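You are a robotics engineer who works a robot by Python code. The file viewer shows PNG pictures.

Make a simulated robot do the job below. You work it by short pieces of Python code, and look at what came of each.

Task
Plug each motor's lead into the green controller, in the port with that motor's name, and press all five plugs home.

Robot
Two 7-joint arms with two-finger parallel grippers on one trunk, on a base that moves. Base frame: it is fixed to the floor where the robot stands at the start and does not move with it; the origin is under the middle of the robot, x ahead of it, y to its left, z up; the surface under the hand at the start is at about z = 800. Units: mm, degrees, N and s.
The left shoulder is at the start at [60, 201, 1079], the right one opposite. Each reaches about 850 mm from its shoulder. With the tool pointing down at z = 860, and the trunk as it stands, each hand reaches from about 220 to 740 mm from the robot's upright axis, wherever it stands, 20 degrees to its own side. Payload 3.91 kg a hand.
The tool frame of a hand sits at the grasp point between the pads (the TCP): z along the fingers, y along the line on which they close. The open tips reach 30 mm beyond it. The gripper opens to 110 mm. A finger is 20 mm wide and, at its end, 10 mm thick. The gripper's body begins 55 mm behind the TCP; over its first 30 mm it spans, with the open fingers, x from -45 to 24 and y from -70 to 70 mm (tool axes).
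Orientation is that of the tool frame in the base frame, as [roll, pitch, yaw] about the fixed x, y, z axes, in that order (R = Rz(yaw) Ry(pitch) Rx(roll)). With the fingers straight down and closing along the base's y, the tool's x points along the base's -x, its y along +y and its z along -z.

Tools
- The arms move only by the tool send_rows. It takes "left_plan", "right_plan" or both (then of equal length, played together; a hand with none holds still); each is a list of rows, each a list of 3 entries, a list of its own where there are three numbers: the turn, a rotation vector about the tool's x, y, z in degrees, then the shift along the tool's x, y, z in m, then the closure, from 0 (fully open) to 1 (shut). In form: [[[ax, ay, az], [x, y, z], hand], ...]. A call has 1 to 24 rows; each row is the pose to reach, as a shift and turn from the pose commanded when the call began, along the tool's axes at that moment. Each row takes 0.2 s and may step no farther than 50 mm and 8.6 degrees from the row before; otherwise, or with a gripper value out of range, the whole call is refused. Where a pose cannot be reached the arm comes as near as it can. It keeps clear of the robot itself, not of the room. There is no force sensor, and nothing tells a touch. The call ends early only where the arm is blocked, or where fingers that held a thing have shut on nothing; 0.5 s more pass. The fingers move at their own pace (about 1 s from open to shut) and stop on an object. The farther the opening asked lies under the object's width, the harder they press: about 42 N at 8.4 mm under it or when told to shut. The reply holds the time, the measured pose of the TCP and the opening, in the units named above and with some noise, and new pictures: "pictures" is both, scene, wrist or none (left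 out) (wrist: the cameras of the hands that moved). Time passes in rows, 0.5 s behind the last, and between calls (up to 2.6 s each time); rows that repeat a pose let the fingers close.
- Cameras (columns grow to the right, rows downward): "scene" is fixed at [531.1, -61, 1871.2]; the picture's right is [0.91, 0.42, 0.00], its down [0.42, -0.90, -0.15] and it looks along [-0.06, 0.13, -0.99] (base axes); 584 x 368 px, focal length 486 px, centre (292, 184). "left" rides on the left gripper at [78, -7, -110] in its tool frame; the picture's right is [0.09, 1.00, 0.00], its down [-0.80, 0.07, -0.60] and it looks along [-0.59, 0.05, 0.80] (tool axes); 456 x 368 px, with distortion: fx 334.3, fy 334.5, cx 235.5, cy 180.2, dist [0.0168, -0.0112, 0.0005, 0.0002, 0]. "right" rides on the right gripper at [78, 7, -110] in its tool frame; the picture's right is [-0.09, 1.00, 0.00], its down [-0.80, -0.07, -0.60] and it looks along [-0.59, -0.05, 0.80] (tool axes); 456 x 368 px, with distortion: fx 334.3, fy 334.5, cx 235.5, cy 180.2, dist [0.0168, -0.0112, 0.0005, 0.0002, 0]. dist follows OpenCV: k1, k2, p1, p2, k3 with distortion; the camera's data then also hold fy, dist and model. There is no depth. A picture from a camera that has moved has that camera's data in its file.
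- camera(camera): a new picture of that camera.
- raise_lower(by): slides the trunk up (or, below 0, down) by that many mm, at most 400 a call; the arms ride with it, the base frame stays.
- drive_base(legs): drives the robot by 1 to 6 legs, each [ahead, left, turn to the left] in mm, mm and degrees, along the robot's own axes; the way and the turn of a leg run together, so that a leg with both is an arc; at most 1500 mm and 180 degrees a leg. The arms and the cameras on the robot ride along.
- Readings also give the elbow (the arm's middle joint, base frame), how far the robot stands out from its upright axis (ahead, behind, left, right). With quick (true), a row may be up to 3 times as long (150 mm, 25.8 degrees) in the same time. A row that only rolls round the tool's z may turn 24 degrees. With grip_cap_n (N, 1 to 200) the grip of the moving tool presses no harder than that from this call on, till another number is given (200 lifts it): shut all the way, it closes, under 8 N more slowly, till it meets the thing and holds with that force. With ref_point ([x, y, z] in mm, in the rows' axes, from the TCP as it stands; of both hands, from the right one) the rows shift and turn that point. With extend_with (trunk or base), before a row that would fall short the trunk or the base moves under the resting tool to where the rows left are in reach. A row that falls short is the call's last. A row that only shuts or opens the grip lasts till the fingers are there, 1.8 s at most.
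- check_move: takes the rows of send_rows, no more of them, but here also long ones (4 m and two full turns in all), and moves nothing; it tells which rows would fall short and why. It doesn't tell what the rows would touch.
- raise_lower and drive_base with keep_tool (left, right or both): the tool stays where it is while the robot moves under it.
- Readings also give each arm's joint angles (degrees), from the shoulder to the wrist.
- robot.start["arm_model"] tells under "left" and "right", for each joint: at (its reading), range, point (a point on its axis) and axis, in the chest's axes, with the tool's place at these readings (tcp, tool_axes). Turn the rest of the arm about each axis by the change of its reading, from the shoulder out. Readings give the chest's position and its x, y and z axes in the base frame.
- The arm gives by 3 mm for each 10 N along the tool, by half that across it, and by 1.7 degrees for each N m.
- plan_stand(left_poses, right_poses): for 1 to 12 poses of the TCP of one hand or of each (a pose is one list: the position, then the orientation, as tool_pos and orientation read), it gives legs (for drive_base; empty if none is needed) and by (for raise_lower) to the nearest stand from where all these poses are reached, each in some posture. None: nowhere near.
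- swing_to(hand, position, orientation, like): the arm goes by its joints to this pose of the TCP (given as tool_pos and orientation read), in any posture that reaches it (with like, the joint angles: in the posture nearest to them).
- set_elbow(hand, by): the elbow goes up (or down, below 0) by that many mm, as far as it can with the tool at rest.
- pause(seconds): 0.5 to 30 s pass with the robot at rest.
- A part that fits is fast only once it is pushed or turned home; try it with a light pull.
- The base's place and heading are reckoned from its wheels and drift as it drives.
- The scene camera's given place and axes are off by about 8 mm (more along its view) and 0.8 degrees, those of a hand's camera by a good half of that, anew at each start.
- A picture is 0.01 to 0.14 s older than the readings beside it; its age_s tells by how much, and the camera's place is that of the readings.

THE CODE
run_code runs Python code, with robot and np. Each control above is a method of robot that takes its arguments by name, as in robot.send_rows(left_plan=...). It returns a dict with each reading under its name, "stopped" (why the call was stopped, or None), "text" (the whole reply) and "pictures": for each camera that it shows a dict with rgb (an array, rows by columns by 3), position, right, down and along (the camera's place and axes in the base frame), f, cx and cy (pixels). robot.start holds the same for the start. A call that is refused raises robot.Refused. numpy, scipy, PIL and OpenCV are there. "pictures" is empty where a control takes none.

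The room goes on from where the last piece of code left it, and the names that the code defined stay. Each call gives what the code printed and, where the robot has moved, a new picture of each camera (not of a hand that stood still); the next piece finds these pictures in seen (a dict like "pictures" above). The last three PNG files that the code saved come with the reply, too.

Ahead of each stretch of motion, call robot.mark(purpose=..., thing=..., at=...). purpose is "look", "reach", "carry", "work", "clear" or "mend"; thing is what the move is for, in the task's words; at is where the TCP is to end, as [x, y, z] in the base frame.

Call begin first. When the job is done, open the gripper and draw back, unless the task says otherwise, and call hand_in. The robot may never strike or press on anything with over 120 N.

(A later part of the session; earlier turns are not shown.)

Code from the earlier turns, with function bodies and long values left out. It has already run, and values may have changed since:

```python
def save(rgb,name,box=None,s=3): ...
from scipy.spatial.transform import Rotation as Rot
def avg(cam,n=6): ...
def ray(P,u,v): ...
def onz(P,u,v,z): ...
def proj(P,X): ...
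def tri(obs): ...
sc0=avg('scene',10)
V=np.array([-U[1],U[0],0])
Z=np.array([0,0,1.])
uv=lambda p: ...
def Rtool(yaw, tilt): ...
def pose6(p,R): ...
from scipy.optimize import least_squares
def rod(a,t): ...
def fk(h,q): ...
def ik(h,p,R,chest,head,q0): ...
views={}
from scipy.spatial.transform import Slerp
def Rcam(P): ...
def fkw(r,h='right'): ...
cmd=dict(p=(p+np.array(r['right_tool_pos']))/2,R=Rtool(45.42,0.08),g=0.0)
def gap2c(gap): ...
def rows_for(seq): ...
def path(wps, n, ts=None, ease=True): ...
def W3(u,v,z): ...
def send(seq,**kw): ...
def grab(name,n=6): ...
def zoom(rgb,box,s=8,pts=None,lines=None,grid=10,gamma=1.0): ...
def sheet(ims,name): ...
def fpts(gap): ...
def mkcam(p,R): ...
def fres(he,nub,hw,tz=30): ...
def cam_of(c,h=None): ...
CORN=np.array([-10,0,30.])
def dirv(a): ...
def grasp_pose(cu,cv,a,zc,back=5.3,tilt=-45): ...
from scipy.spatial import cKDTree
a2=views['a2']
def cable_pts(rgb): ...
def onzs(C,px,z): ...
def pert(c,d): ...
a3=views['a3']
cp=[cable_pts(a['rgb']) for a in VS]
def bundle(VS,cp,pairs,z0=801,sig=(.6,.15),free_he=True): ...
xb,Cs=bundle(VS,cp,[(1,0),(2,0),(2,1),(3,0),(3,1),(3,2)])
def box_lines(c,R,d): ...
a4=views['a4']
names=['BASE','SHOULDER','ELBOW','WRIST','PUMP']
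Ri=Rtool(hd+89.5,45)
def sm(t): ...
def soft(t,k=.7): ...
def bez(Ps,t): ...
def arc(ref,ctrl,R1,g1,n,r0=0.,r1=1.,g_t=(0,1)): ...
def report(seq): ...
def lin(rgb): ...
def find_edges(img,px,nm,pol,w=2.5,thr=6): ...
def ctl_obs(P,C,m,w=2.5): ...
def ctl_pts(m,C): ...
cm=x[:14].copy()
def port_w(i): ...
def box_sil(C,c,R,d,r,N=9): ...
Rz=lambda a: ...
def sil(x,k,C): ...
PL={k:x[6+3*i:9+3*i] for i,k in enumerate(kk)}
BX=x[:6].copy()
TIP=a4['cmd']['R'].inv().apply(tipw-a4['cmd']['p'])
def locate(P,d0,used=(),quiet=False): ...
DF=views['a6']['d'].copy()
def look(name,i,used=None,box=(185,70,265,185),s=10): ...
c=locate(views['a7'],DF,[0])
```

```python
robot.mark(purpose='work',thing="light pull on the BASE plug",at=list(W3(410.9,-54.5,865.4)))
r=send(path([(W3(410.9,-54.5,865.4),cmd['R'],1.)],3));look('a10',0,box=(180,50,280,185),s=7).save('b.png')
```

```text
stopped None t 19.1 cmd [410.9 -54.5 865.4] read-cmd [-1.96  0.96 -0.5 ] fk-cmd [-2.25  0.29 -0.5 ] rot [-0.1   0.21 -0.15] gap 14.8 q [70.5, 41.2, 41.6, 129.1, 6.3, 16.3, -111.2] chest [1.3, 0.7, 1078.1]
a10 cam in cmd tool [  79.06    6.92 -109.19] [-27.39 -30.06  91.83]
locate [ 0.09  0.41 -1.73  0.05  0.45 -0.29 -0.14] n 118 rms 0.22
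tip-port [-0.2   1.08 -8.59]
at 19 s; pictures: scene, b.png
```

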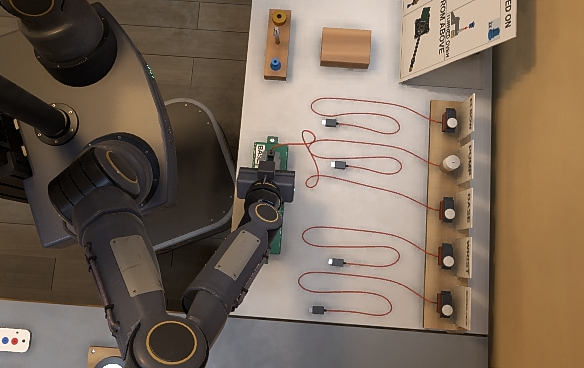

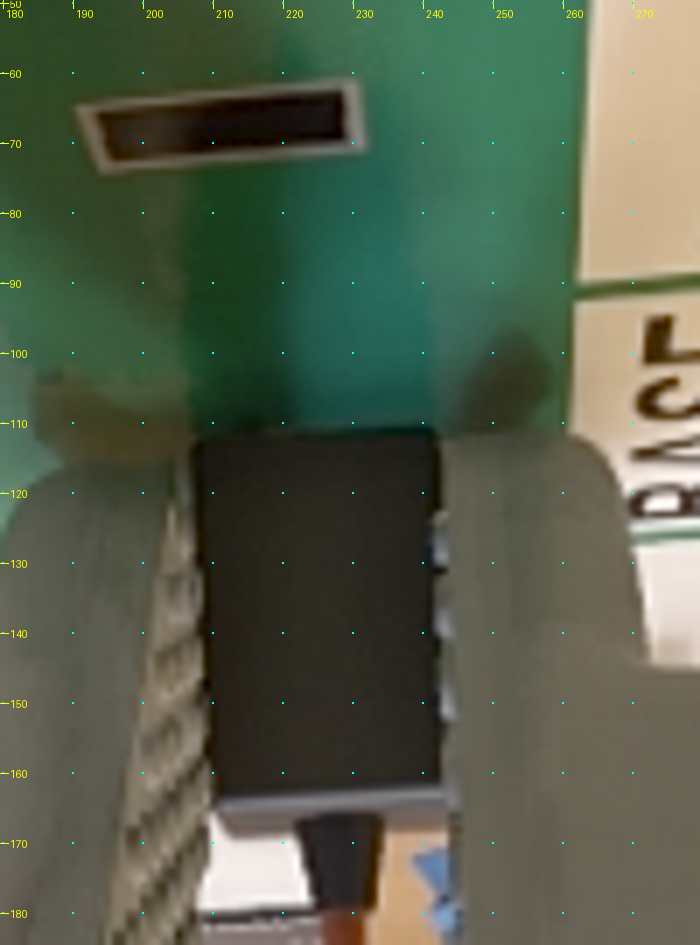

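```python
SEAT=views['a10']['e'].copy();G=gap2c(28)
def release(name):
    robot.mark(purpose='clear',thing=f"{name} plug",at=list(cmd['p']-1.0*Z))
    p=cmd['p']-1.0*Z
    return send([(p,cmd['R'],1.),(p,cmd['R'],G)])
def to_plug(name,ctrl,n=22,hover=16,zc=799.8,g=None,rr=(.1,.95)):
    pg,Rg=grasp_pose(*PL[name],zc,5.45);c0=cmd['p']+cmd['R'].apply(CORN);c1=pg+Rg.apply(CORN)+hover*Z
    seq=arc(CORN,[c0+W3(*ctrl[0])]+[W3(*c) for c in ctrl[1:-1]]+[c1+W3(*ctrl[-1]),c1],Rg,G if g is None else g,n,*rr)
    print([tuple(int(a) for a in uv(p+R.apply(CORN))) for p,R,g in seq]);return seq,pg
release('BASE')
seq,pg=to_plug('SHOULDER',[(0,-110,90),(0,10,90)])
if report(seq):
    robot.mark(purpose='reach',thing="SHOULDER motor's plug",at=list(pg))
    r=send(seq);P=grab('b1');save(P['rgb'],'a.png',None,3)
    sc=avg('scene',4);save(sc['rgb'],'b.png',(230,80,480,330),5)
```

```text
stopped None t 20.0 cmd [410.9 -54.5 864.4] read-cmd [-1.88  0.6   0.3 ] fk-cmd [-2.62 -0.87  0.81] rot [-0.2   0.29 -0.18] gap 28.8 q [70.5, 41.1, 41.5, 129.1, 6.3, 16.4, -111.1] chest [1.3, 0.3, 1078.5]
[(411, -33, 856), (411, -42, 862), (413, -52, 868), (415, -65, 875), (418, -80, 882), (423, -99, 889), (430, -120, 895), (438, -145, 899), (449, -172, 902), (461, -200, 902), (474, -228, 900), (487, -254, 895), (499, -278, 888), (509, -299, 880), (518, -315, 871), (525, -328, 861), (529, -338, 851), (533, -344, 843), (535, -349, 835), (536, -352, 828), (537, -353, 821), (537, -354, 815)]
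low body [865, 871, 882, 896, 910, 926, 937, 944, 950, 953, 955, 951, 940, 928, 915, 903, 892, 881, 872, 864, 857, 851]
low tips [842, 848, 854, 860, 867, 874, 880, 885, 889, 891, 891, 887, 881, 873, 864, 856, 847, 840, 833, 827, 821, 815]
max step 29.053779568023902 8.299842929754181
every row is in reach
stopped None t 24.8 cmd [ 551.65 -354.78  844.08] read-cmd [-0.7   0.23  0.12] fk-cmd [-1.85 -1.3   0.15] rot [-0.14  0.4   0.05] gap 28.8 q [43.1, 62.3, -3.3, 46.8, -23.7, 101.7, -12.1] chest [2.7, 0.7, 1079.2]
b1 cam in cmd tool [  75.97    6.33 -109.88] [-27.16 -29.88  91.68]
at 25 s; pictures: scene, right, a.png, b.png
```

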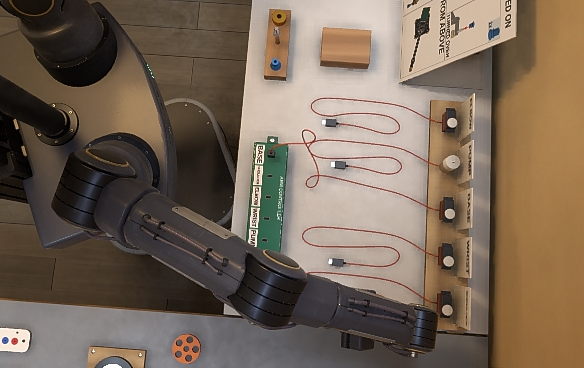

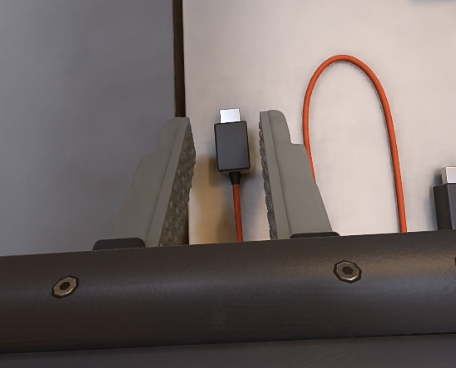

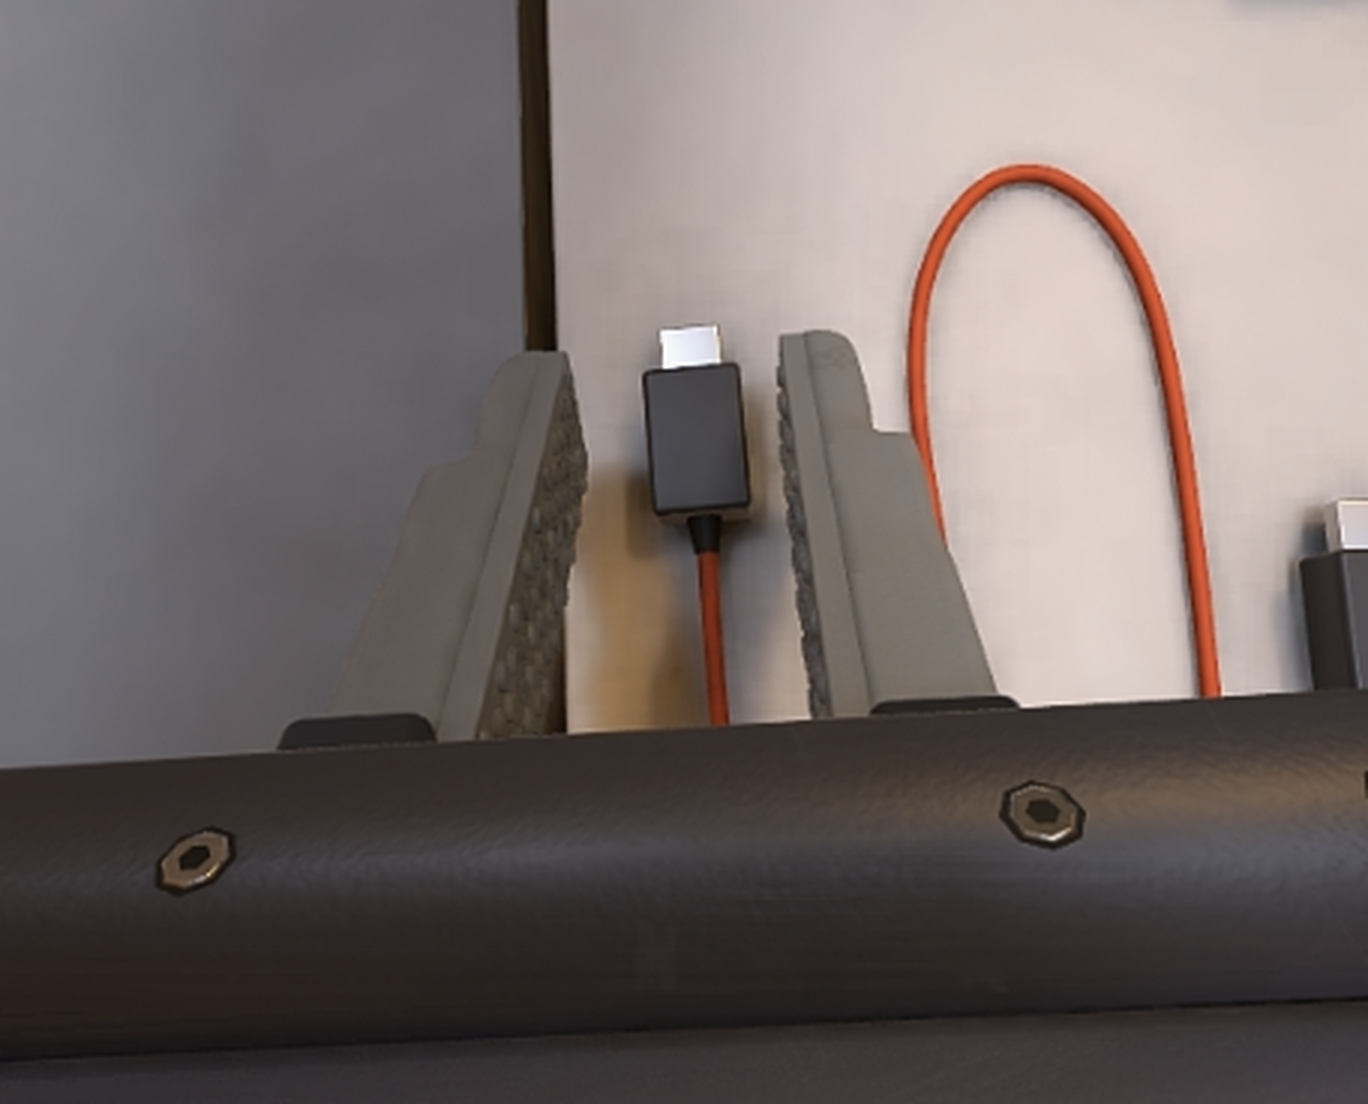

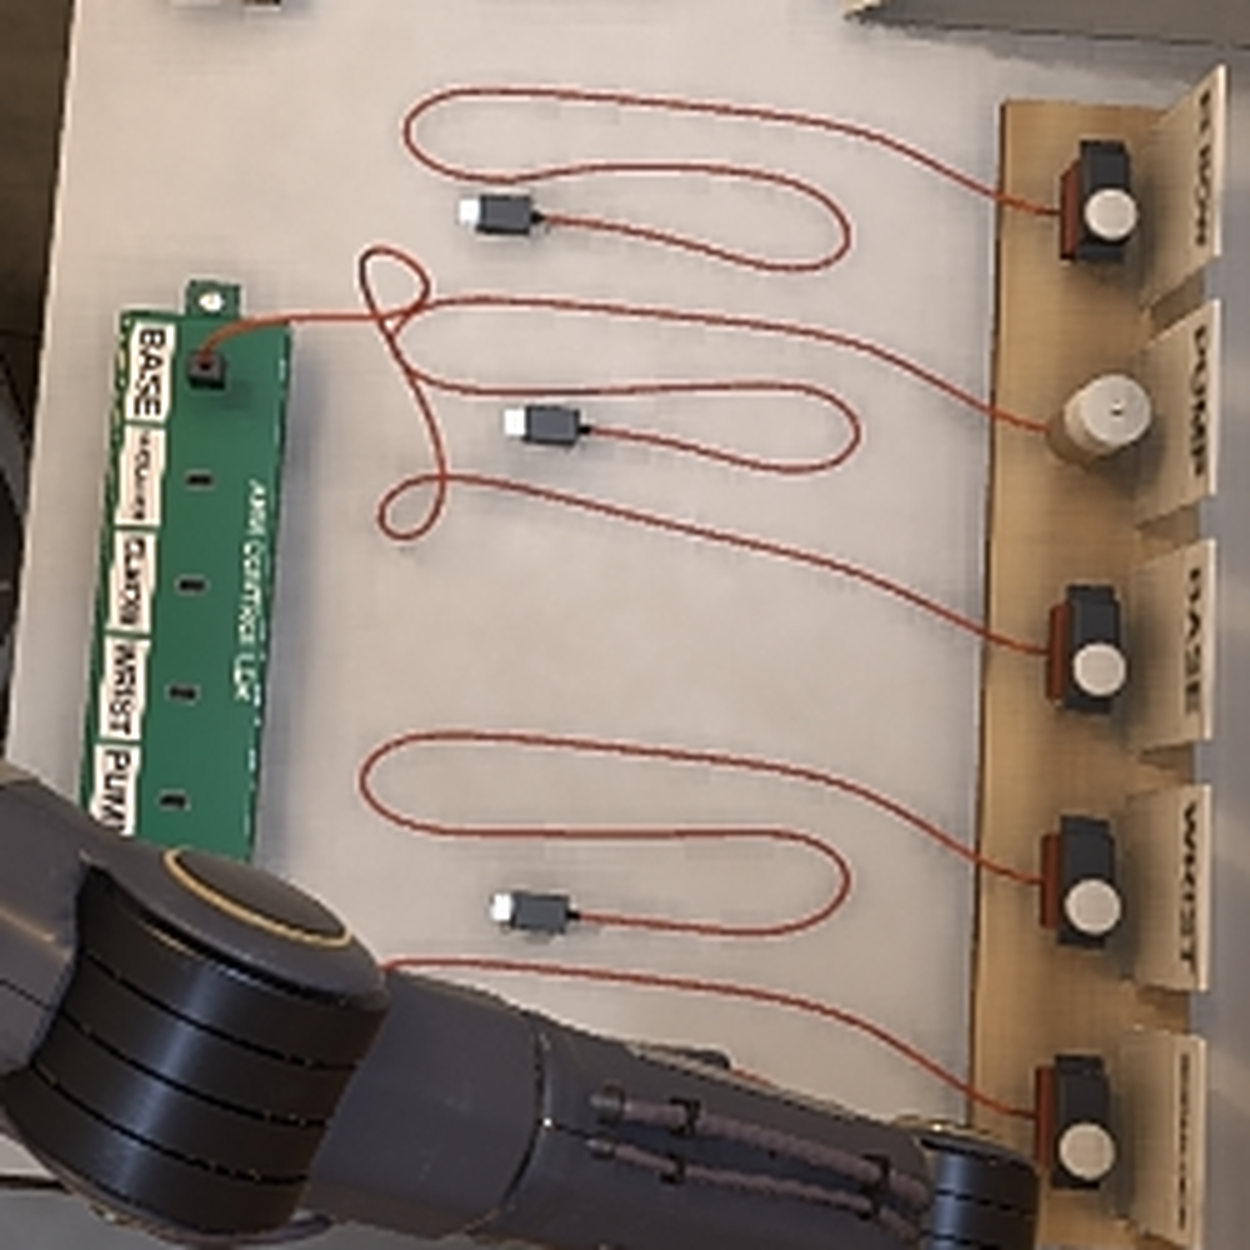

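```python
def fit_plug(P,q0,zsig=1.0):
    C=cam_of(P['cmd']);img=lin(P['rgb'])@[.3,.59,.11];best=None
    for du in(0,-2,2,-4,4):
      for dv in(0,-2,2,-4,4):
        x=np.array([q0[0]+du,q0[1]+dv,BX[4],q0[2]]);sl=lambda x:box_sil(C,W3(*x[:3]),Rz(x[3]),BX[:3],BX[3],15)
        for w in(3,2,1.2):
            p,n,vis=sl(x);e,ok=find_edges(img,p,n,np.ones(len(p)),w,10);ok&=vis
            s=least_squares(lambda x:np.r_[((sl(x)[0]-e)*n).sum(1)[ok]/.25,(x[2]-BX[4])/zsig,(x[[0,1,3]]-q0)/10],x,loss='soft_l1',max_nfev=10);x=s.x
        sc=(np.abs(s.fun[:-4])<1.6).sum()
        if best is None or sc>best[0]:best=(sc,x,vis.sum())
        if best[0]>=.9*best[2]:break
      if best[0]>=.9*best[2]:break
    print('plug',best);return best[1]
fit_plug(a2,PL['BASE']);fit_plug(a3,PL['BASE'])
x=fit_plug(views['b1'],PL['SHOULDER'])
def grip(name,x,zc=799.8,back=5.4,dv=.3,**kw):
    pg,Rg=grasp_pose(x[0],x[1]+dv,x[3],zc,back)
    robot.mark(purpose='reach',thing=f"{name} motor's plug",at=list(pg))
    return send(path([(pg,Rg,cmd['g'])],3)+[(pg,Rg,gap2c(22)),(pg,Rg,1.)],**kw)
if np.linalg.norm(x[:2]-PL['SHOULDER'][:2])<4 and abs(x[2]-BX[4])<1.5 and abs(x[3]-1)<2.5:
    grip('SHOULDER',x);P=grab('b2');sheet([zoom(v['rgb'],(190,85,260,185),10,gamma=.7) for v in(a4,P)],'b.png')
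```

```text
plug (np.int64(45), array([ 513.76, -142.58,  804.05,    4.6 ]), np.int64(49))
plug (np.int64(53), array([ 513.55, -141.89,  804.04,    4.24]), np.int64(64))
plug (np.int64(45), array([ 532.56, -353.39,  805.12,    1.38]), np.int64(49))
stopped None t 26.9 cmd [ 552.1  -352.62  828.08] read-cmd [-1.59 -1.97  0.72] fk-cmd [-1.97 -2.3   1.35] rot [ 0.14  0.1  -0.08] gap 14.9 q [43.1, 63.9, -3.4, 46.4, -24.1, 100.2, -12.5] chest [2.6, 0.6, 1079.2]
b2 cam in cmd tool [  78.1     5.5  -109.87] [-27.45 -29.86  91.7 ]
at 27 s; pictures: scene, right, b.png
```

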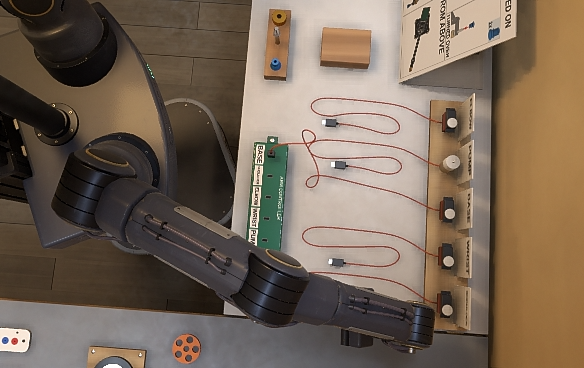

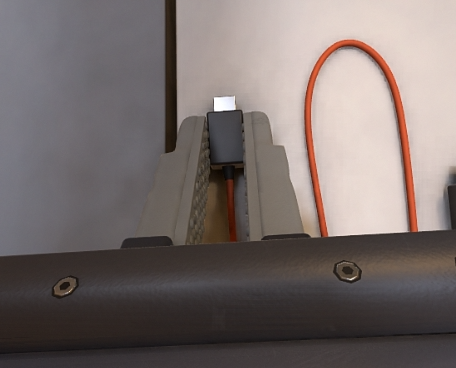

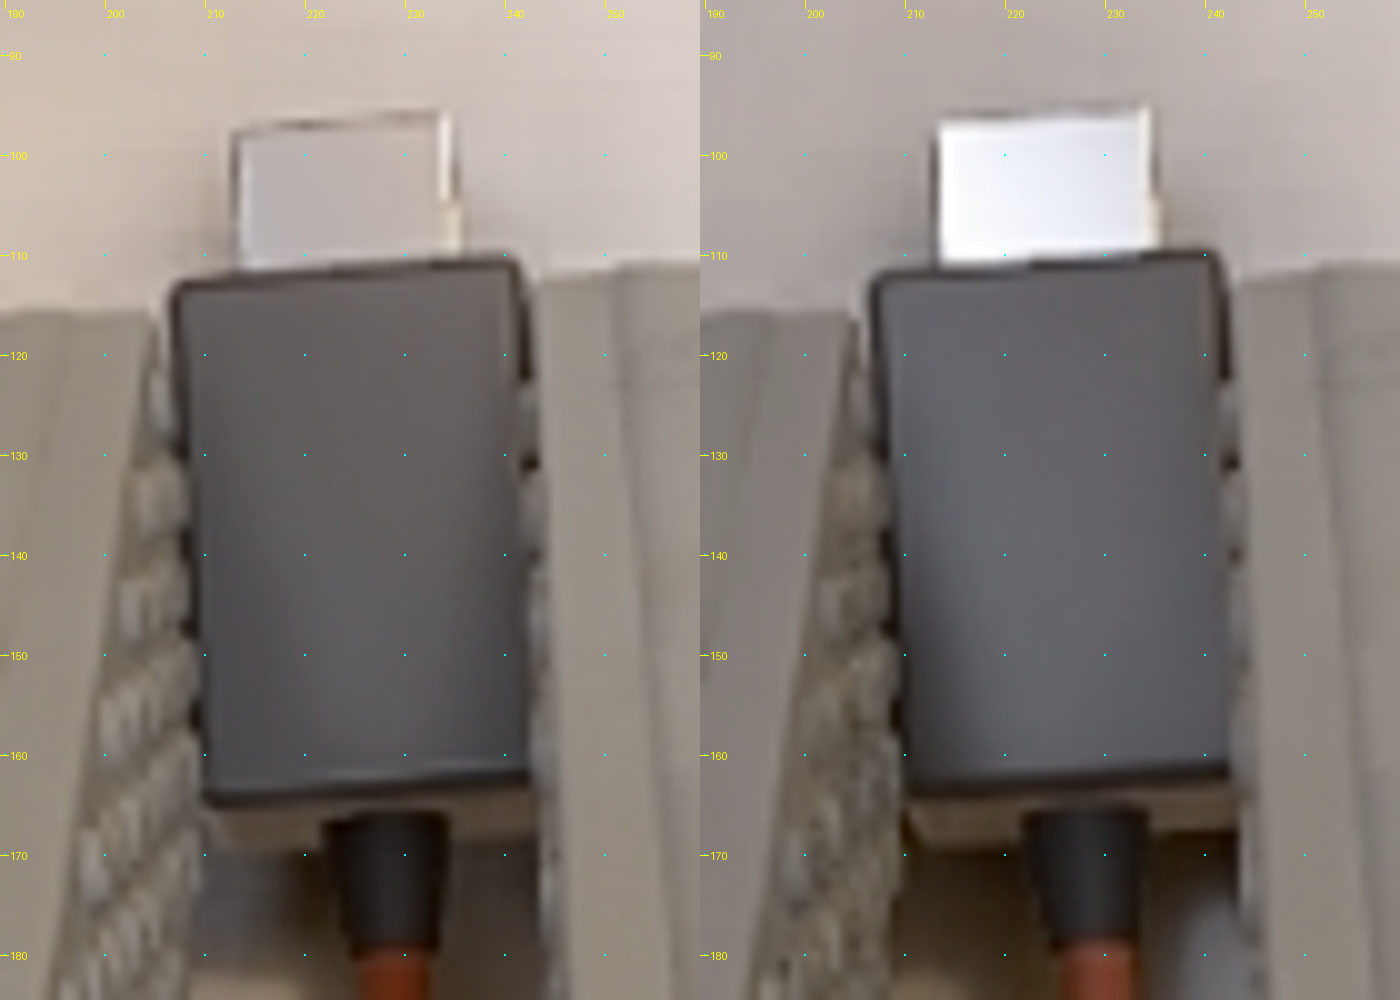

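```python
def cmap(C,c):
    X=onzs(C,c,xb[0]);T=onzs(C,c[:,:2]+.5*np.c_[-c[:,3],c[:,2]],xb[0])-X;T/=np.linalg.norm(T,axis=1)[:,None];return np.c_[X,np.cross(Z,T)]
MAP=np.concatenate([cmap(C,c) for C,c in zip(Cs,cp)]);MT=cKDTree(MAP[:,:3])
def on_map(P):
    c=cable_pts(P['rgb']);c=c[~((c[:,0]>215)&(c[:,0]<250)&(c[:,1]>165))&(c[:,1]<248-c[:,0]*.062)];x=np.zeros(6)
    for th in(3,1.5,.9,.7):
        d,k=MT.query(onzs(cam_of(pert(P['cmd'],x)),c,xb[0]));m=d<th
        s=least_squares(lambda x:np.r_[((onzs(cam_of(pert(P['cmd'],x)),c[m],xb[0])-MAP[k[m],:3])*MAP[k[m],3:]).sum(1)/.4,x/[2,2,.8,.15,.15,.3]],x,loss='soft_l1');x=s.x
    print('map',x,m.sum(),len(c),'rms',round(np.std(s.fun)*.4,2),'sdz',round(np.sqrt(np.linalg.inv(s.jac.T@s.jac)[2,2]),2));return pert(P['cmd'],x)
def tip_of(P,px):
    c=on_map(P);t=c['R'].inv().apply(onz(cam_of(c),*px,805.95)-2*Z-c['p']);print('TIP',t,'as uvz',uv(Ri.apply(t)));return t
TIP0=TIP.copy();print(TIP0,uv(Ri.apply(TIP0)));tip_of(a4,(224.1,96.4))
TIP=tip_of(views['b2'],(224.0,95.6))
def carry(name,h=12,n=24,c1=(0,0,85),c2=(10,-35,70)):
    i=names.index(name);pt=port_w(i)+W3(-.45,.9,.35);t0=cmd['p']+cmd['R'].apply(TIP)
    seq=arc(TIP,[t0+W3(*c1),pt+W3(*c2),pt+h*Z],Ri,1.0,n,.06,.9)
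    print([tuple(int(a) for a in uv(p+R.apply(TIP))) for p,R,g in seq])
    if report(seq):
        robot.mark(purpose='carry',thing=f"{name} motor's plug to the {name} port",at=list(pt-Ri.apply(TIP)));return send(seq)
carry('SHOULDER',h=6);look('b3',1,[0]).save('b.png');save(views['b3']['rgb'],'a.png',None,3)
```

```text
[10.45  0.08 44.58] [  0.13  24.13 -38.92]
map [-0.6  -0.47  0.3   0.02 -0.27 -0.36] 598 605 rms 0.09 sdz 0.06
TIP [10.41  0.07 44.71] as uvz [  0.14  24.25 -38.97]
map [-0.68 -1.66 -0.05 -0.02  0.   -0.13] 415 430 rms 0.07 sdz 0.3
TIP [10.74  0.06 44.8 ] as uvz [  0.15  24.08 -39.28]
[(512, -353, 809), (512, -352, 814), (511, -350, 820), (510, -346, 826), (508, -341, 833), (505, -334, 841), (501, -324, 848), (496, -310, 856), (490, -294, 863), (482, -274, 869), (474, -251, 874), (465, -227, 877), (456, -203, 879), (447, -179, 878), (439, -158, 877), (432, -139, 874), (426, -122, 870), (421, -109, 865), (418, -99, 860), (415, -91, 856), (413, -86, 851), (412, -81, 847), (411, -78, 843), (410, -76, 839)]
low body [840, 846, 854, 863, 873, 884, 895, 907, 920, 932, 942, 948, 948, 946, 943, 939, 934, 922, 910, 899, 889, 881, 877, 874]
low tips [805, 810, 816, 823, 830, 838, 847, 856, 864, 872, 879, 883, 885, 885, 884, 881, 878, 874, 870, 866, 862, 858, 854, 850]
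max step 25.506027815071953 7.661402389809803
every row is in reach
stopped None t 32.0 cmd [ 410.19 -100.13  878.99] read-cmd [-2.25  0.42  0.71] fk-cmd [-2.82 -1.21  1.74] rot [ 0.11  0.35 -0.31] gap 14.9 q [81.1, 36.4, 45.3, 127.8, 6.7, 26.1, -115.7] chest [1.6, -0.5, 1078.6]
b3 cam in cmd tool [  77.87    7.97 -109.99] [-27.55 -30.14  92.09]
locate [-0.1  -0.53  0.36  0.28  0.82 -0.37 -0.14] n 144 rms 0.21
tip-port [-0.96  0.56  6.83]
at 32 s; pictures: scene, right, b.png, a.png
```

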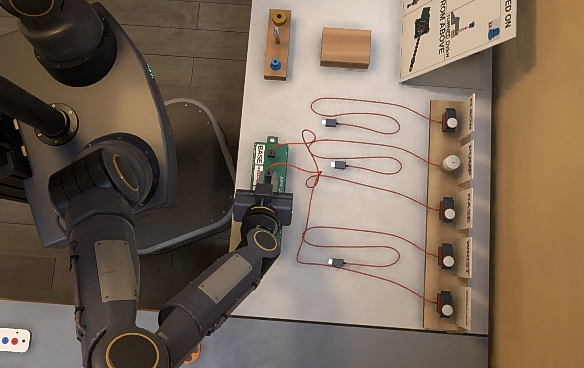

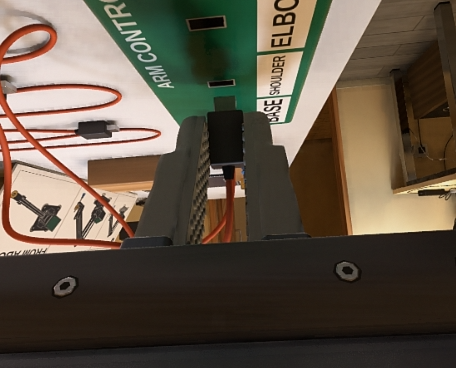

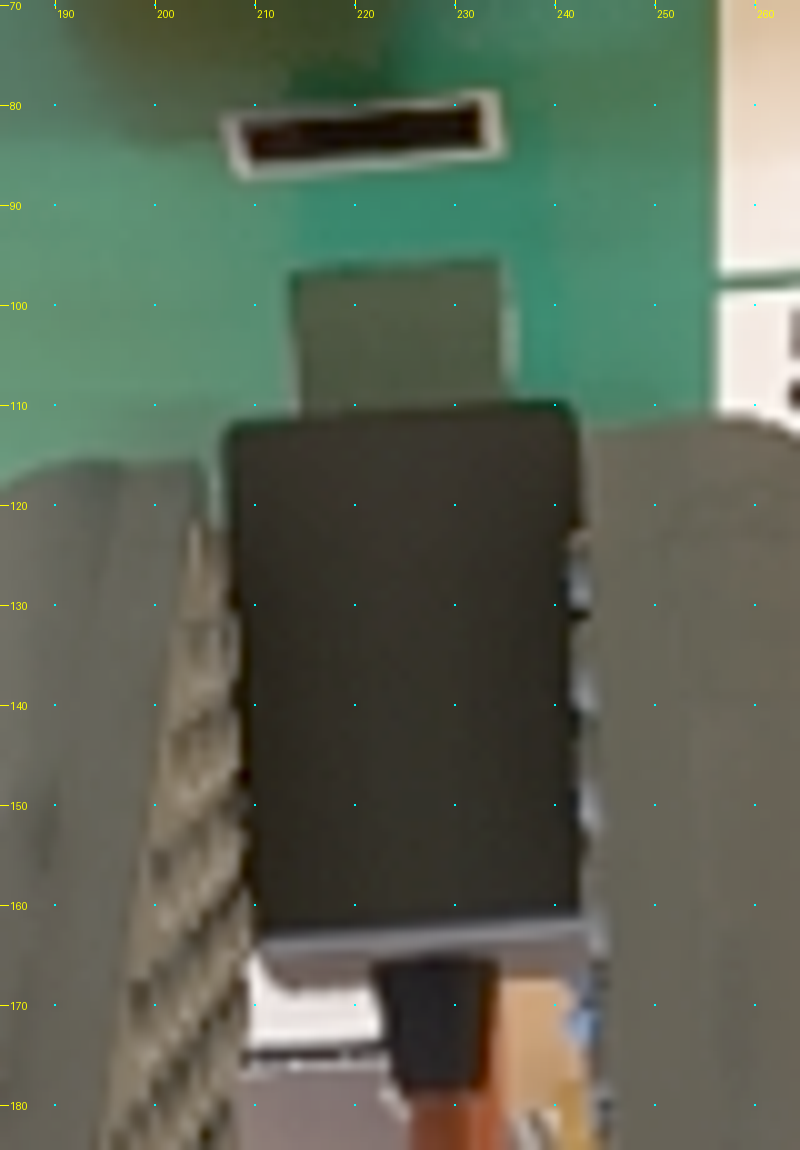

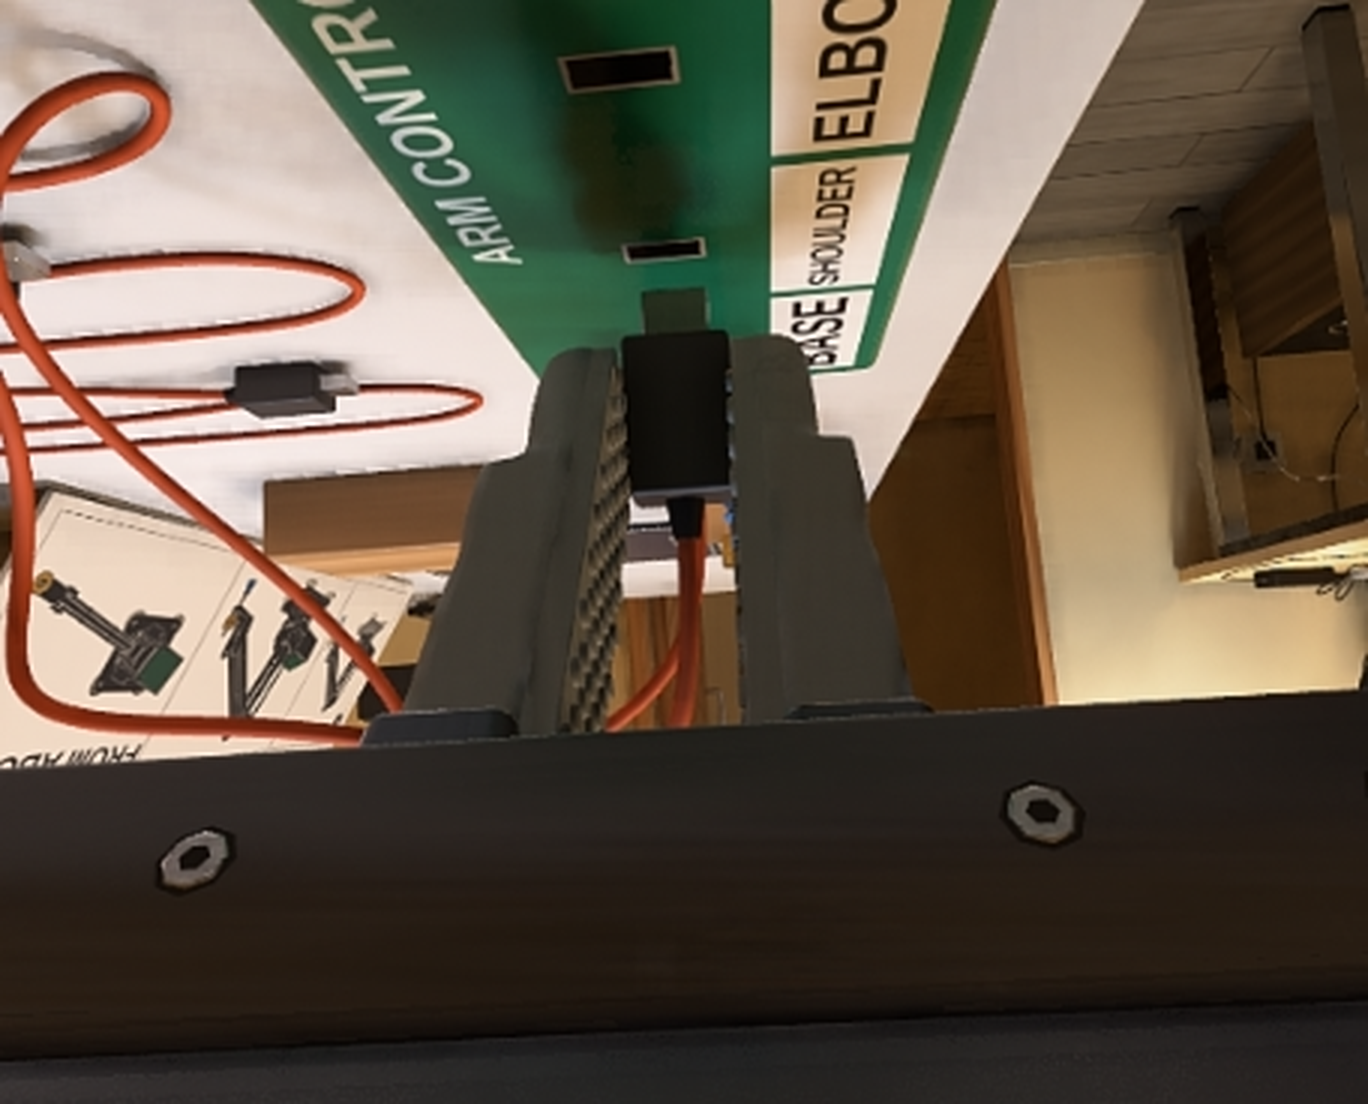

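```python
AIM=np.array([-.15,.9,0])
def enter(name,P):
    e=P['e'];R=Rot.from_rotvec(-W3(*(P['d'][3:]-[0,.25,-.15])),degrees=True)*cmd['R'];t=cmd['p']+cmd['R'].apply(TIP)+W3(*(AIM-e))
    base=t-R.apply(TIP)
    robot.mark(purpose='work',thing=f"press the {name} plug home",at=list(base-8.6*Z))
    fr=Slerp([0,1],Rot.concatenate([cmd['R'],R]))
    send([(base+e[2]*.7*Z,R,1.)]+[(base+z*Z+max(0,-z-1.5)*.1*V,R,1.) for z in(e[2]*.35,.5,-1.2,-3,-5)]);return base,R
def press(base,R):
    return send([(base+z*Z+v*V,R,1.) for z,v in((-7.5,.45),(-10.2,.5),(-12.6,.85),(-14.6,1.25))])
def pull(name,base,R,depth=-8.6):
    robot.mark(purpose='work',thing=f"light pull on the {name} plug",at=list(base+depth*Z))
    return send(path([(base+(depth+1.3)*Z-.2*V,R,1.)],3))
base,Rb=enter('SHOULDER',views['b3']);ims=[look('b4',1,s=7)]
if views['b4']['e'][2]<-2:
    press(base,Rb);ims.append(look('b5',1,s=7))
    if views['b5']['e'][2]<-8.2:
        pull('SHOULDER',base,Rb);ims.append(look('b6',1,s=7))
sheet(ims,'b.png')
```

```text
stopped None t 33.6 cmd [410.69 -99.25 867.28] read-cmd [-1.53  0.25  3.02] fk-cmd [-3.19 -0.95  3.3 ] rot [0.18 0.07 0.13] gap 14.9 q [80.3, 38.4, 44.1, 127.6, 5.2, 24.2, -116.5] chest [1.3, -0.6, 1078.7]
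b4 cam in cmd tool [  76.05    6.31 -111.75] [-27.8  -30.13  91.53]
locate [-0.24 -0.55  1.83  0.38  0.33 -0.07 -0.14] n 121 rms 0.19
tip-port [-0.08  1.31 -3.49]
stopped None t 34.7 cmd [410.69 -98.35 857.68] read-cmd [-1.02 -0.74  5.82] fk-cmd [-3.62 -1.57  8.29] rot [0.48 0.07 0.03] gap 14.9 q [80.3, 39.9, 43.6, 127.0, 4.8, 23.9, -117.0] chest [-0.5, -0.9, 1079.5]
b5 cam in cmd tool [  74.84    6.74 -115.21] [-28.11 -30.59  91.41]
locate [-0.1  -1.7   6.04  0.78  0.35 -0.1  -0.14] n 134 rms 0.2
tip-port [ 0.06  1.33 -8.71]
stopped None t 35.5 cmd [410.69 -99.8  864.98] read-cmd [-0.92  0.99 -1.28] fk-cmd [-1.75 -0.95 -0.16] rot [ 0.08  0.21 -0.13] gap 14.9 q [80.0, 39.2, 43.5, 127.3, 4.8, 23.7, -116.3] chest [2.0, -0.6, 1077.4]
b6 cam in cmd tool [  79.49    7.11 -109.97] [-27.73 -30.16  91.73]
locate [-0.06  0.03 -1.05  0.32  0.49 -0.18 -0.13] n 129 rms 0.21
tip-port [ 0.04  1.29 -8.69]
at 35 s; pictures: scene, right, b.png
```

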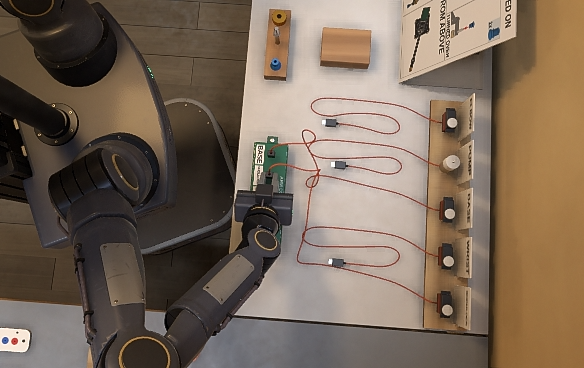

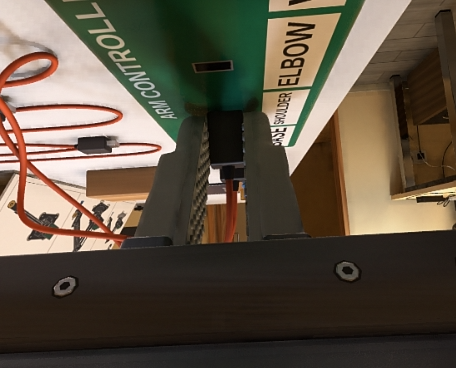

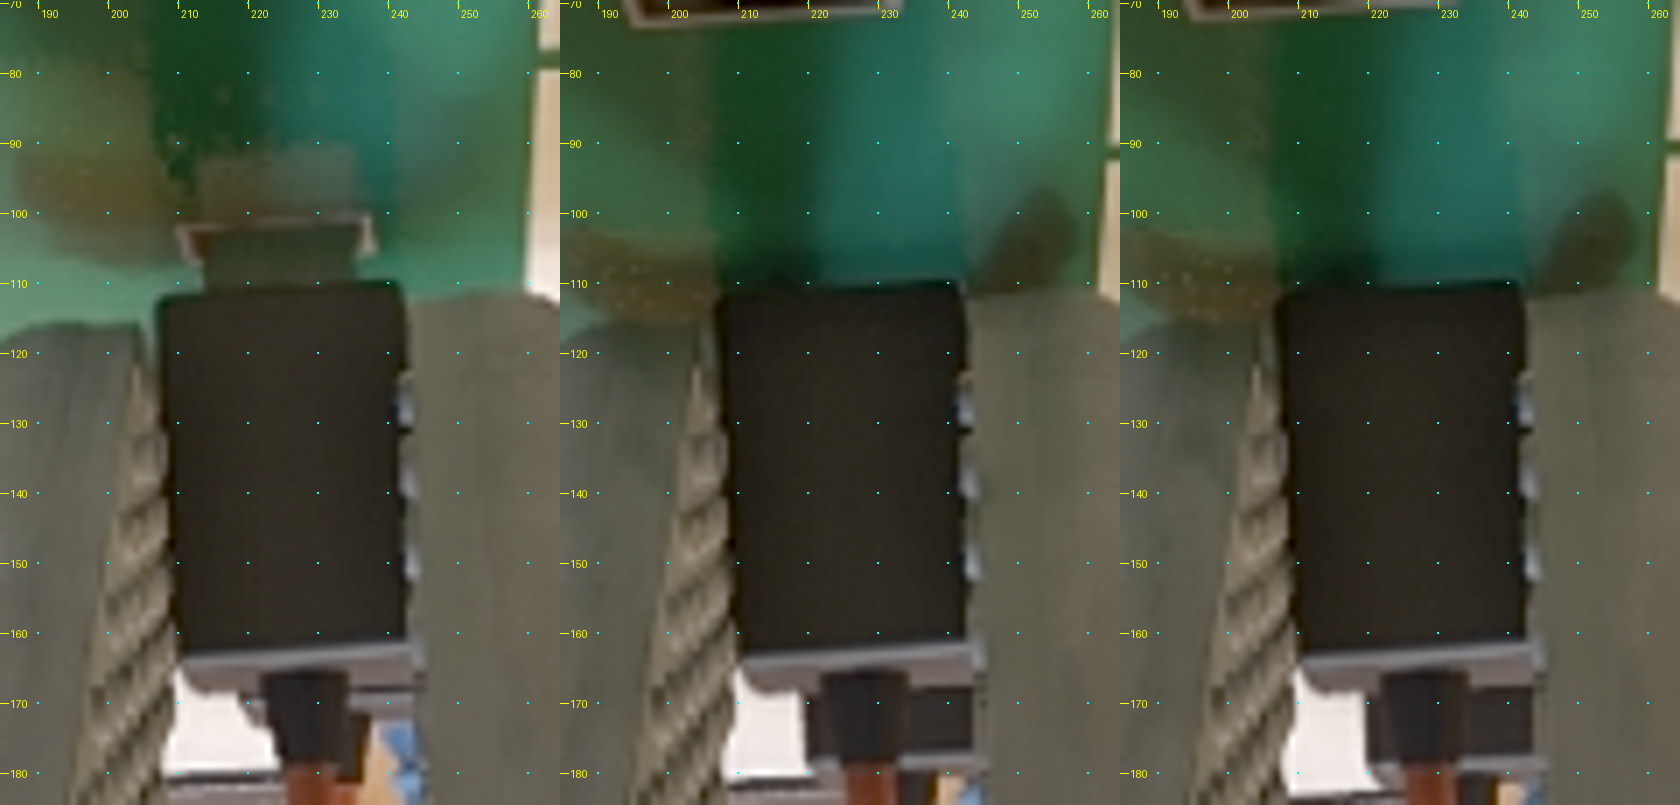

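```python
for k in('ELBOW','PUMP'):
    q=Rz(PL[k][2]).inv().apply(MAP[:,:3]-W3(PL[k][0],PL[k][1],800));m=(np.abs(q[:,0]-5)<12)&(q[:,1]>6)&(q[:,1]<35);print(k,q[m][np.argsort(q[m][:,0])][::4,:2].round(1).tolist())
print(uv(onz(sc0,399,82.5,800)),uv(onz(sc0,516.5,36.5,1000)),uv(onz(sc0,516.5,36.5,1060)),uv(onz(sc0,367,68,800)),uv(onz(sc0,333,115.3,801.5)),uv(onz(sc0,333,122.6,808)))
seq,pg=to_plug('ELBOW',[(0,-105,90),(440,-130,1040),(555,60,1030),(4,0,85)],24,rr=(.12,.97))
if report(seq):
    release('SHOULDER')
    seq,pg=to_plug('ELBOW',[(0,-105,90),(440,-130,1040),(555,60,1030),(4,0,85)],24,rr=(.12,.97))
    robot.mark(purpose='reach',thing="ELBOW motor's plug",at=list(pg))
    r=send(seq);P=grab('c1');save(P['rgb'],'a.png',None,3)
    sc=avg('scene',4);save(sc['rgb'],'b.png',(230,60,480,330),5);x=fit_plug(P,PL['ELBOW'])
```

```text
ELBOW [[-6.7, 17.0], [2.0, 17.5], [5.6, 18.2], [8.7, 19.1], [12.5, 20.2]]
PUMP [[-6.5, 15.5], [-1.9, 16.4], [3.4, 16.8], [8.8, 17.5], [12.5, 17.8]]
[691.78 165.34 800.  ] [ 869.94  195.26 1000.  ] [ 842.71  164.86 1060.  ] [616.76 195.02 800.  ] [544.98  76.46 801.5 ] [545.54  57.55 808.  ]
[(411, -81, 860), (411, -91, 870), (412, -100, 881), (414, -108, 894), (416, -115, 908), (421, -118, 924), (427, -118, 941), (436, -112, 957), (447, -101, 970), (460, -84, 981), (475, -64, 987), (490, -40, 986), (504, -17, 980), (517, 3, 968), (527, 21, 951), (534, 35, 933), (539, 45, 913), (542, 51, 893), (543, 54, 875), (543, 56, 860), (543, 57, 846), (543, 58, 835), (542, 58, 824), (542, 58, 815)]
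low body [869, 879, 892, 911, 931, 954, 978, 999, 1015, 1028, 1037, 1040, 1037, 1021, 1002, 979, 957, 935, 915, 898, 883, 871, 860, 851]
low tips [845, 856, 867, 880, 894, 910, 926, 942, 957, 968, 975, 976, 972, 960, 944, 926, 907, 888, 871, 856, 844, 833, 824, 815]
max step 30.255094219073676 7.6547495513348744
every row is in reach
stopped None t 36.4 cmd [410.69 -99.8  863.98] read-cmd [-1.1   1.06 -0.38] fk-cmd [-1.93 -0.68  0.77] rot [-0.02  0.28 -0.06] gap 28.6 q [79.7, 39.2, 43.3, 127.3, 4.7, 23.6, -116.2] chest [2.0, -0.7, 1077.8]
[(411, -81, 859), (411, -91, 869), (412, -100, 880), (414, -108, 893), (416, -115, 908), (421, -118, 923), (427, -118, 940), (436, -112, 956), (447, -101, 970), (460, -84, 981), (475, -64, 986), (490, -40, 986), (504, -17, 980), (517, 3, 968), (527, 21, 951), (534, 35, 933), (539, 45, 913), (542, 51, 893), (543, 54, 875), (543, 56, 860), (543, 57, 846), (543, 58, 835), (542, 58, 824), (542, 58, 815)]
stopped None t 41.6 cmd [556.64  57.99 844.08] read-cmd [-2.43  0.91 -0.18] fk-cmd [-2.8   1.32 -0.62] rot [-0.28  0.21 -0.19] gap 28.6 q [12.2, 77.4, 17.6, 42.2, -16.3, 102.3, 33.5] chest [1.9, 2.0, 1077.0]
c1 cam in cmd tool [  77.92    8.16 -108.5 ] [-27.35 -30.21  91.77]
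plug (np.int64(45), array([536.64,  56.08, 805.3 ,  -0.78]), np.int64(49))
at 42 s; pictures: scene, right, a.png, b.png
```

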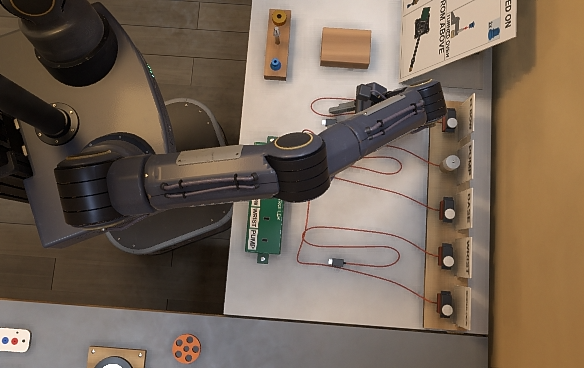

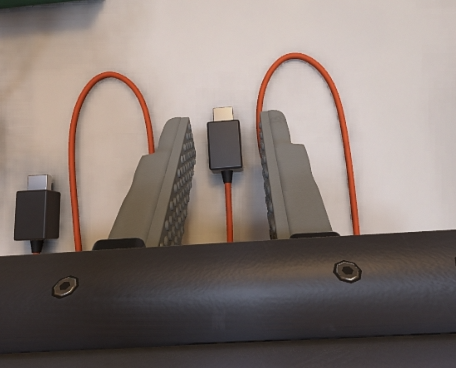

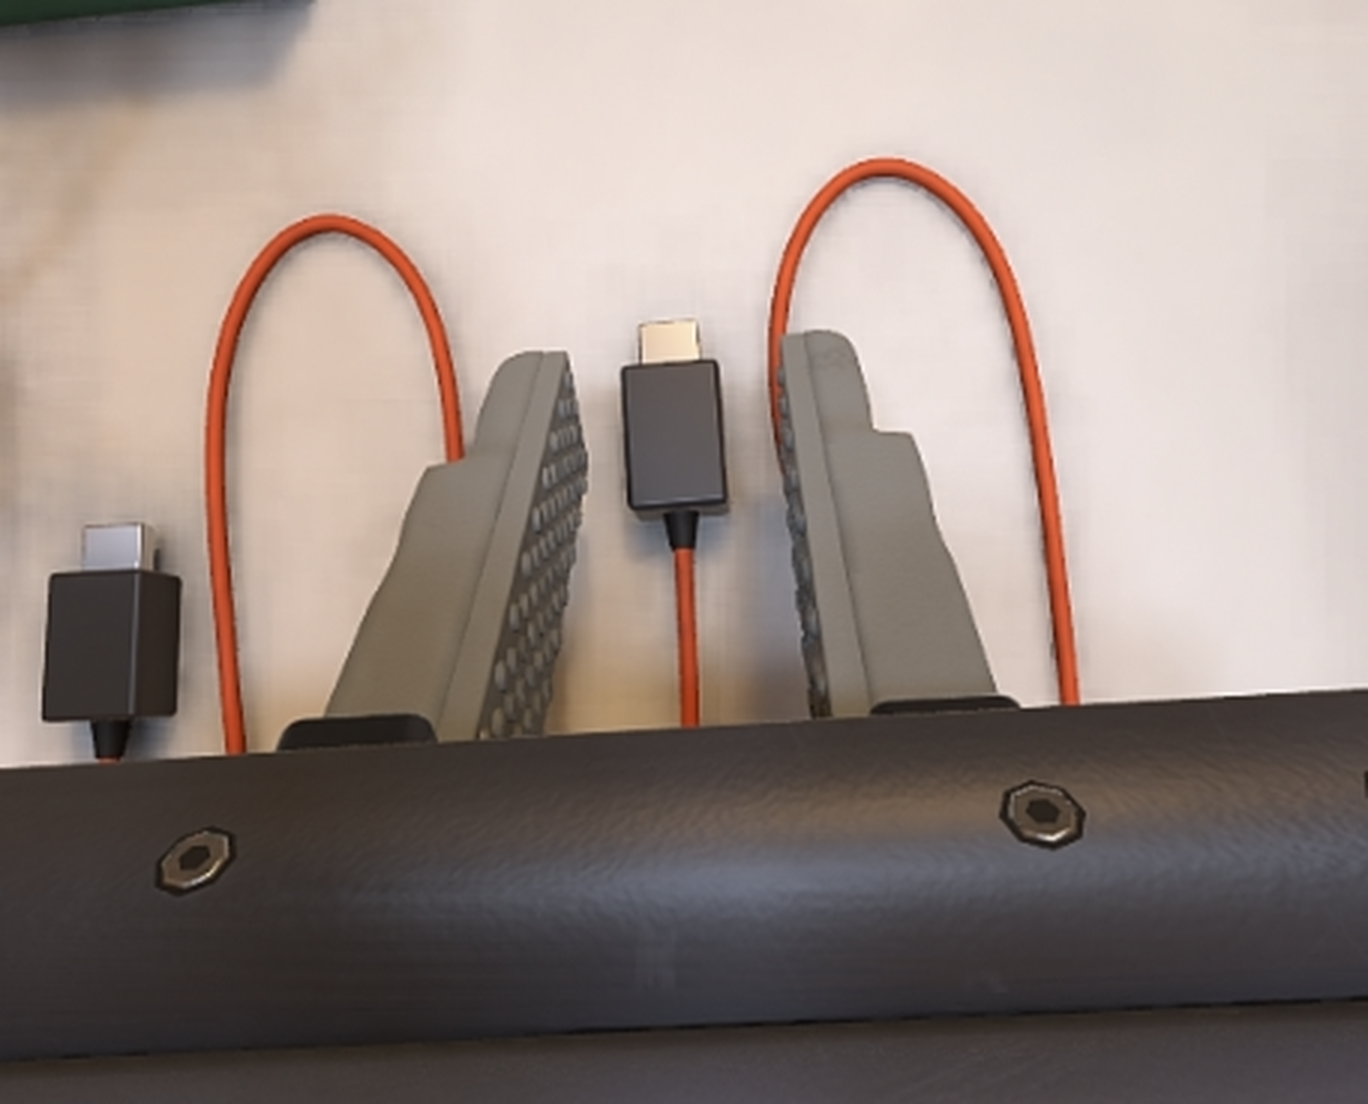

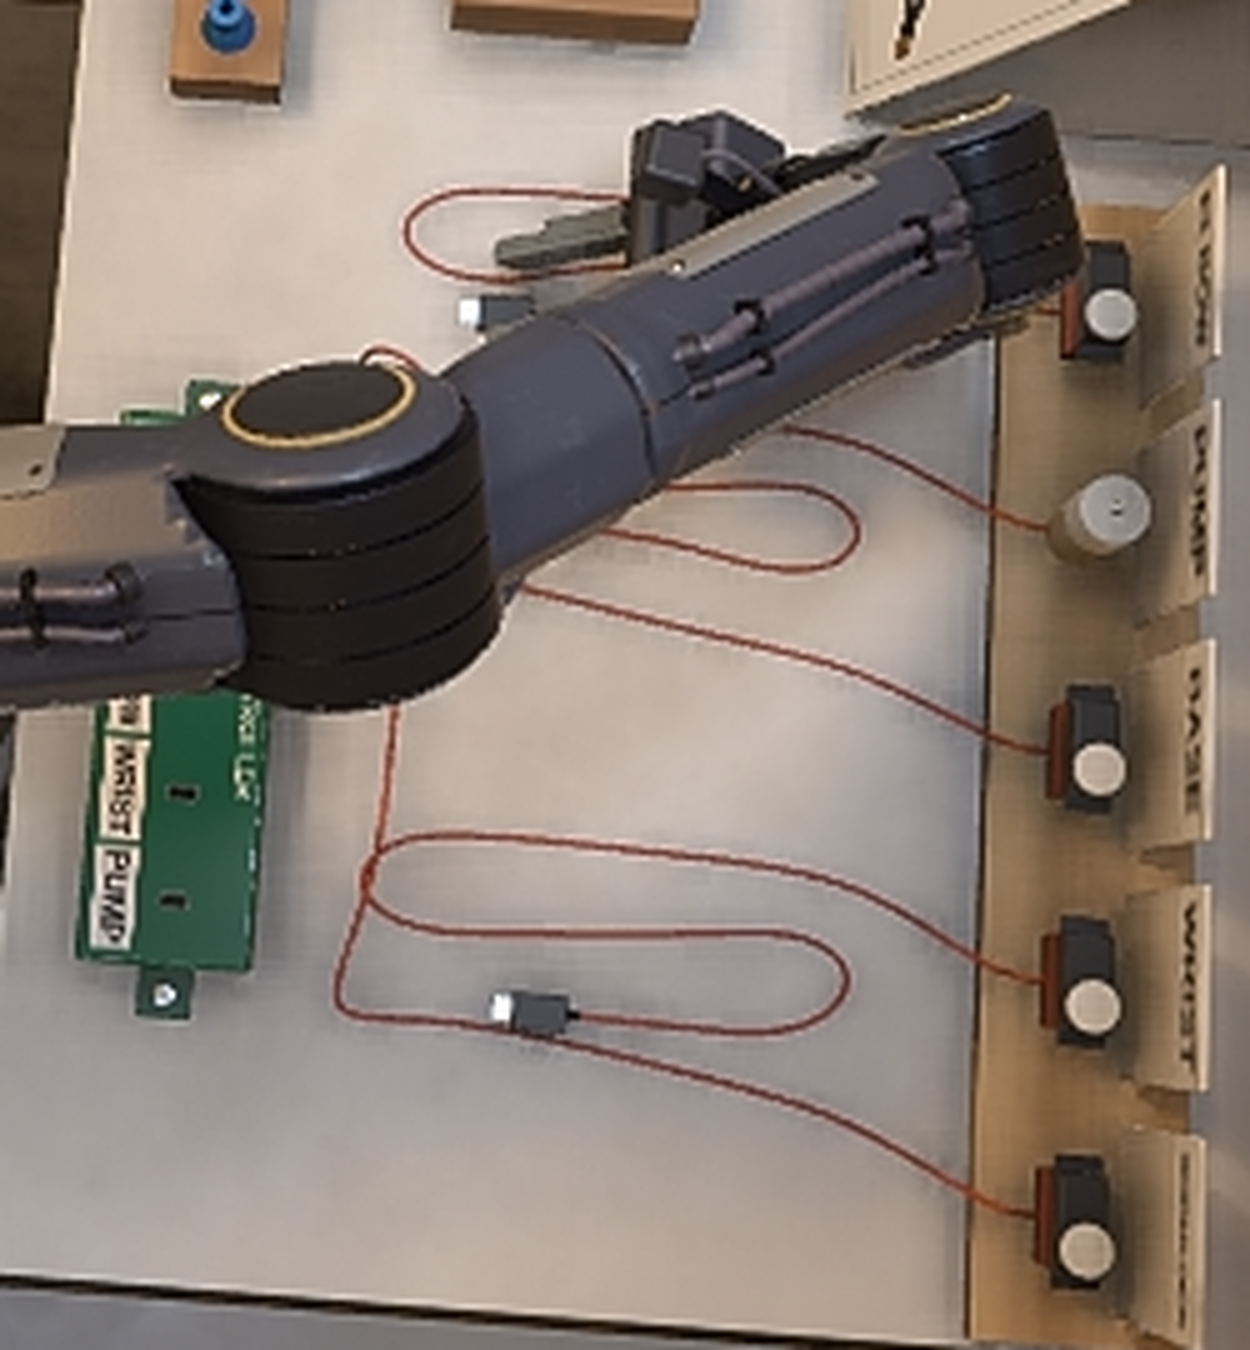

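```python
c=on_map(views['c1']);dz=c['p'][2]-views['c1']['cmd']['p'][2];print(dz)
grip('ELBOW',x,zc=801.9-dz);P=grab('c2');sheet([zoom(v['rgb'],(190,85,270,185),10,gamma=.7) for v in(a4,P)],'b.png');on_map(P)
```

```text
map [ 0.37  1.59 -0.61 -0.24  0.11 -0.06] 341 600 rms 0.11 sdz 0.16
-0.6121496822424888
stopped None t 43.7 cmd [556.18  56.12 830.8 ] read-cmd [-0.39 -0.07  0.9 ] fk-cmd [-2.27  0.75  0.31] rot [-0.28  0.3  -0.2 ] gap 14.7 q [12.6, 78.7, 17.2, 41.5, -16.6, 101.7, 32.7] chest [1.8, 2.0, 1076.9]
c2 cam in cmd tool [  77.72    7.35 -110.23] [-27.24 -30.06  91.9 ]
map [1.28 0.97 1.81 0.27 0.1  0.12] 395 670 rms 0.17 sdz 0.15
at 44 s; pictures: scene, right, b.png
```

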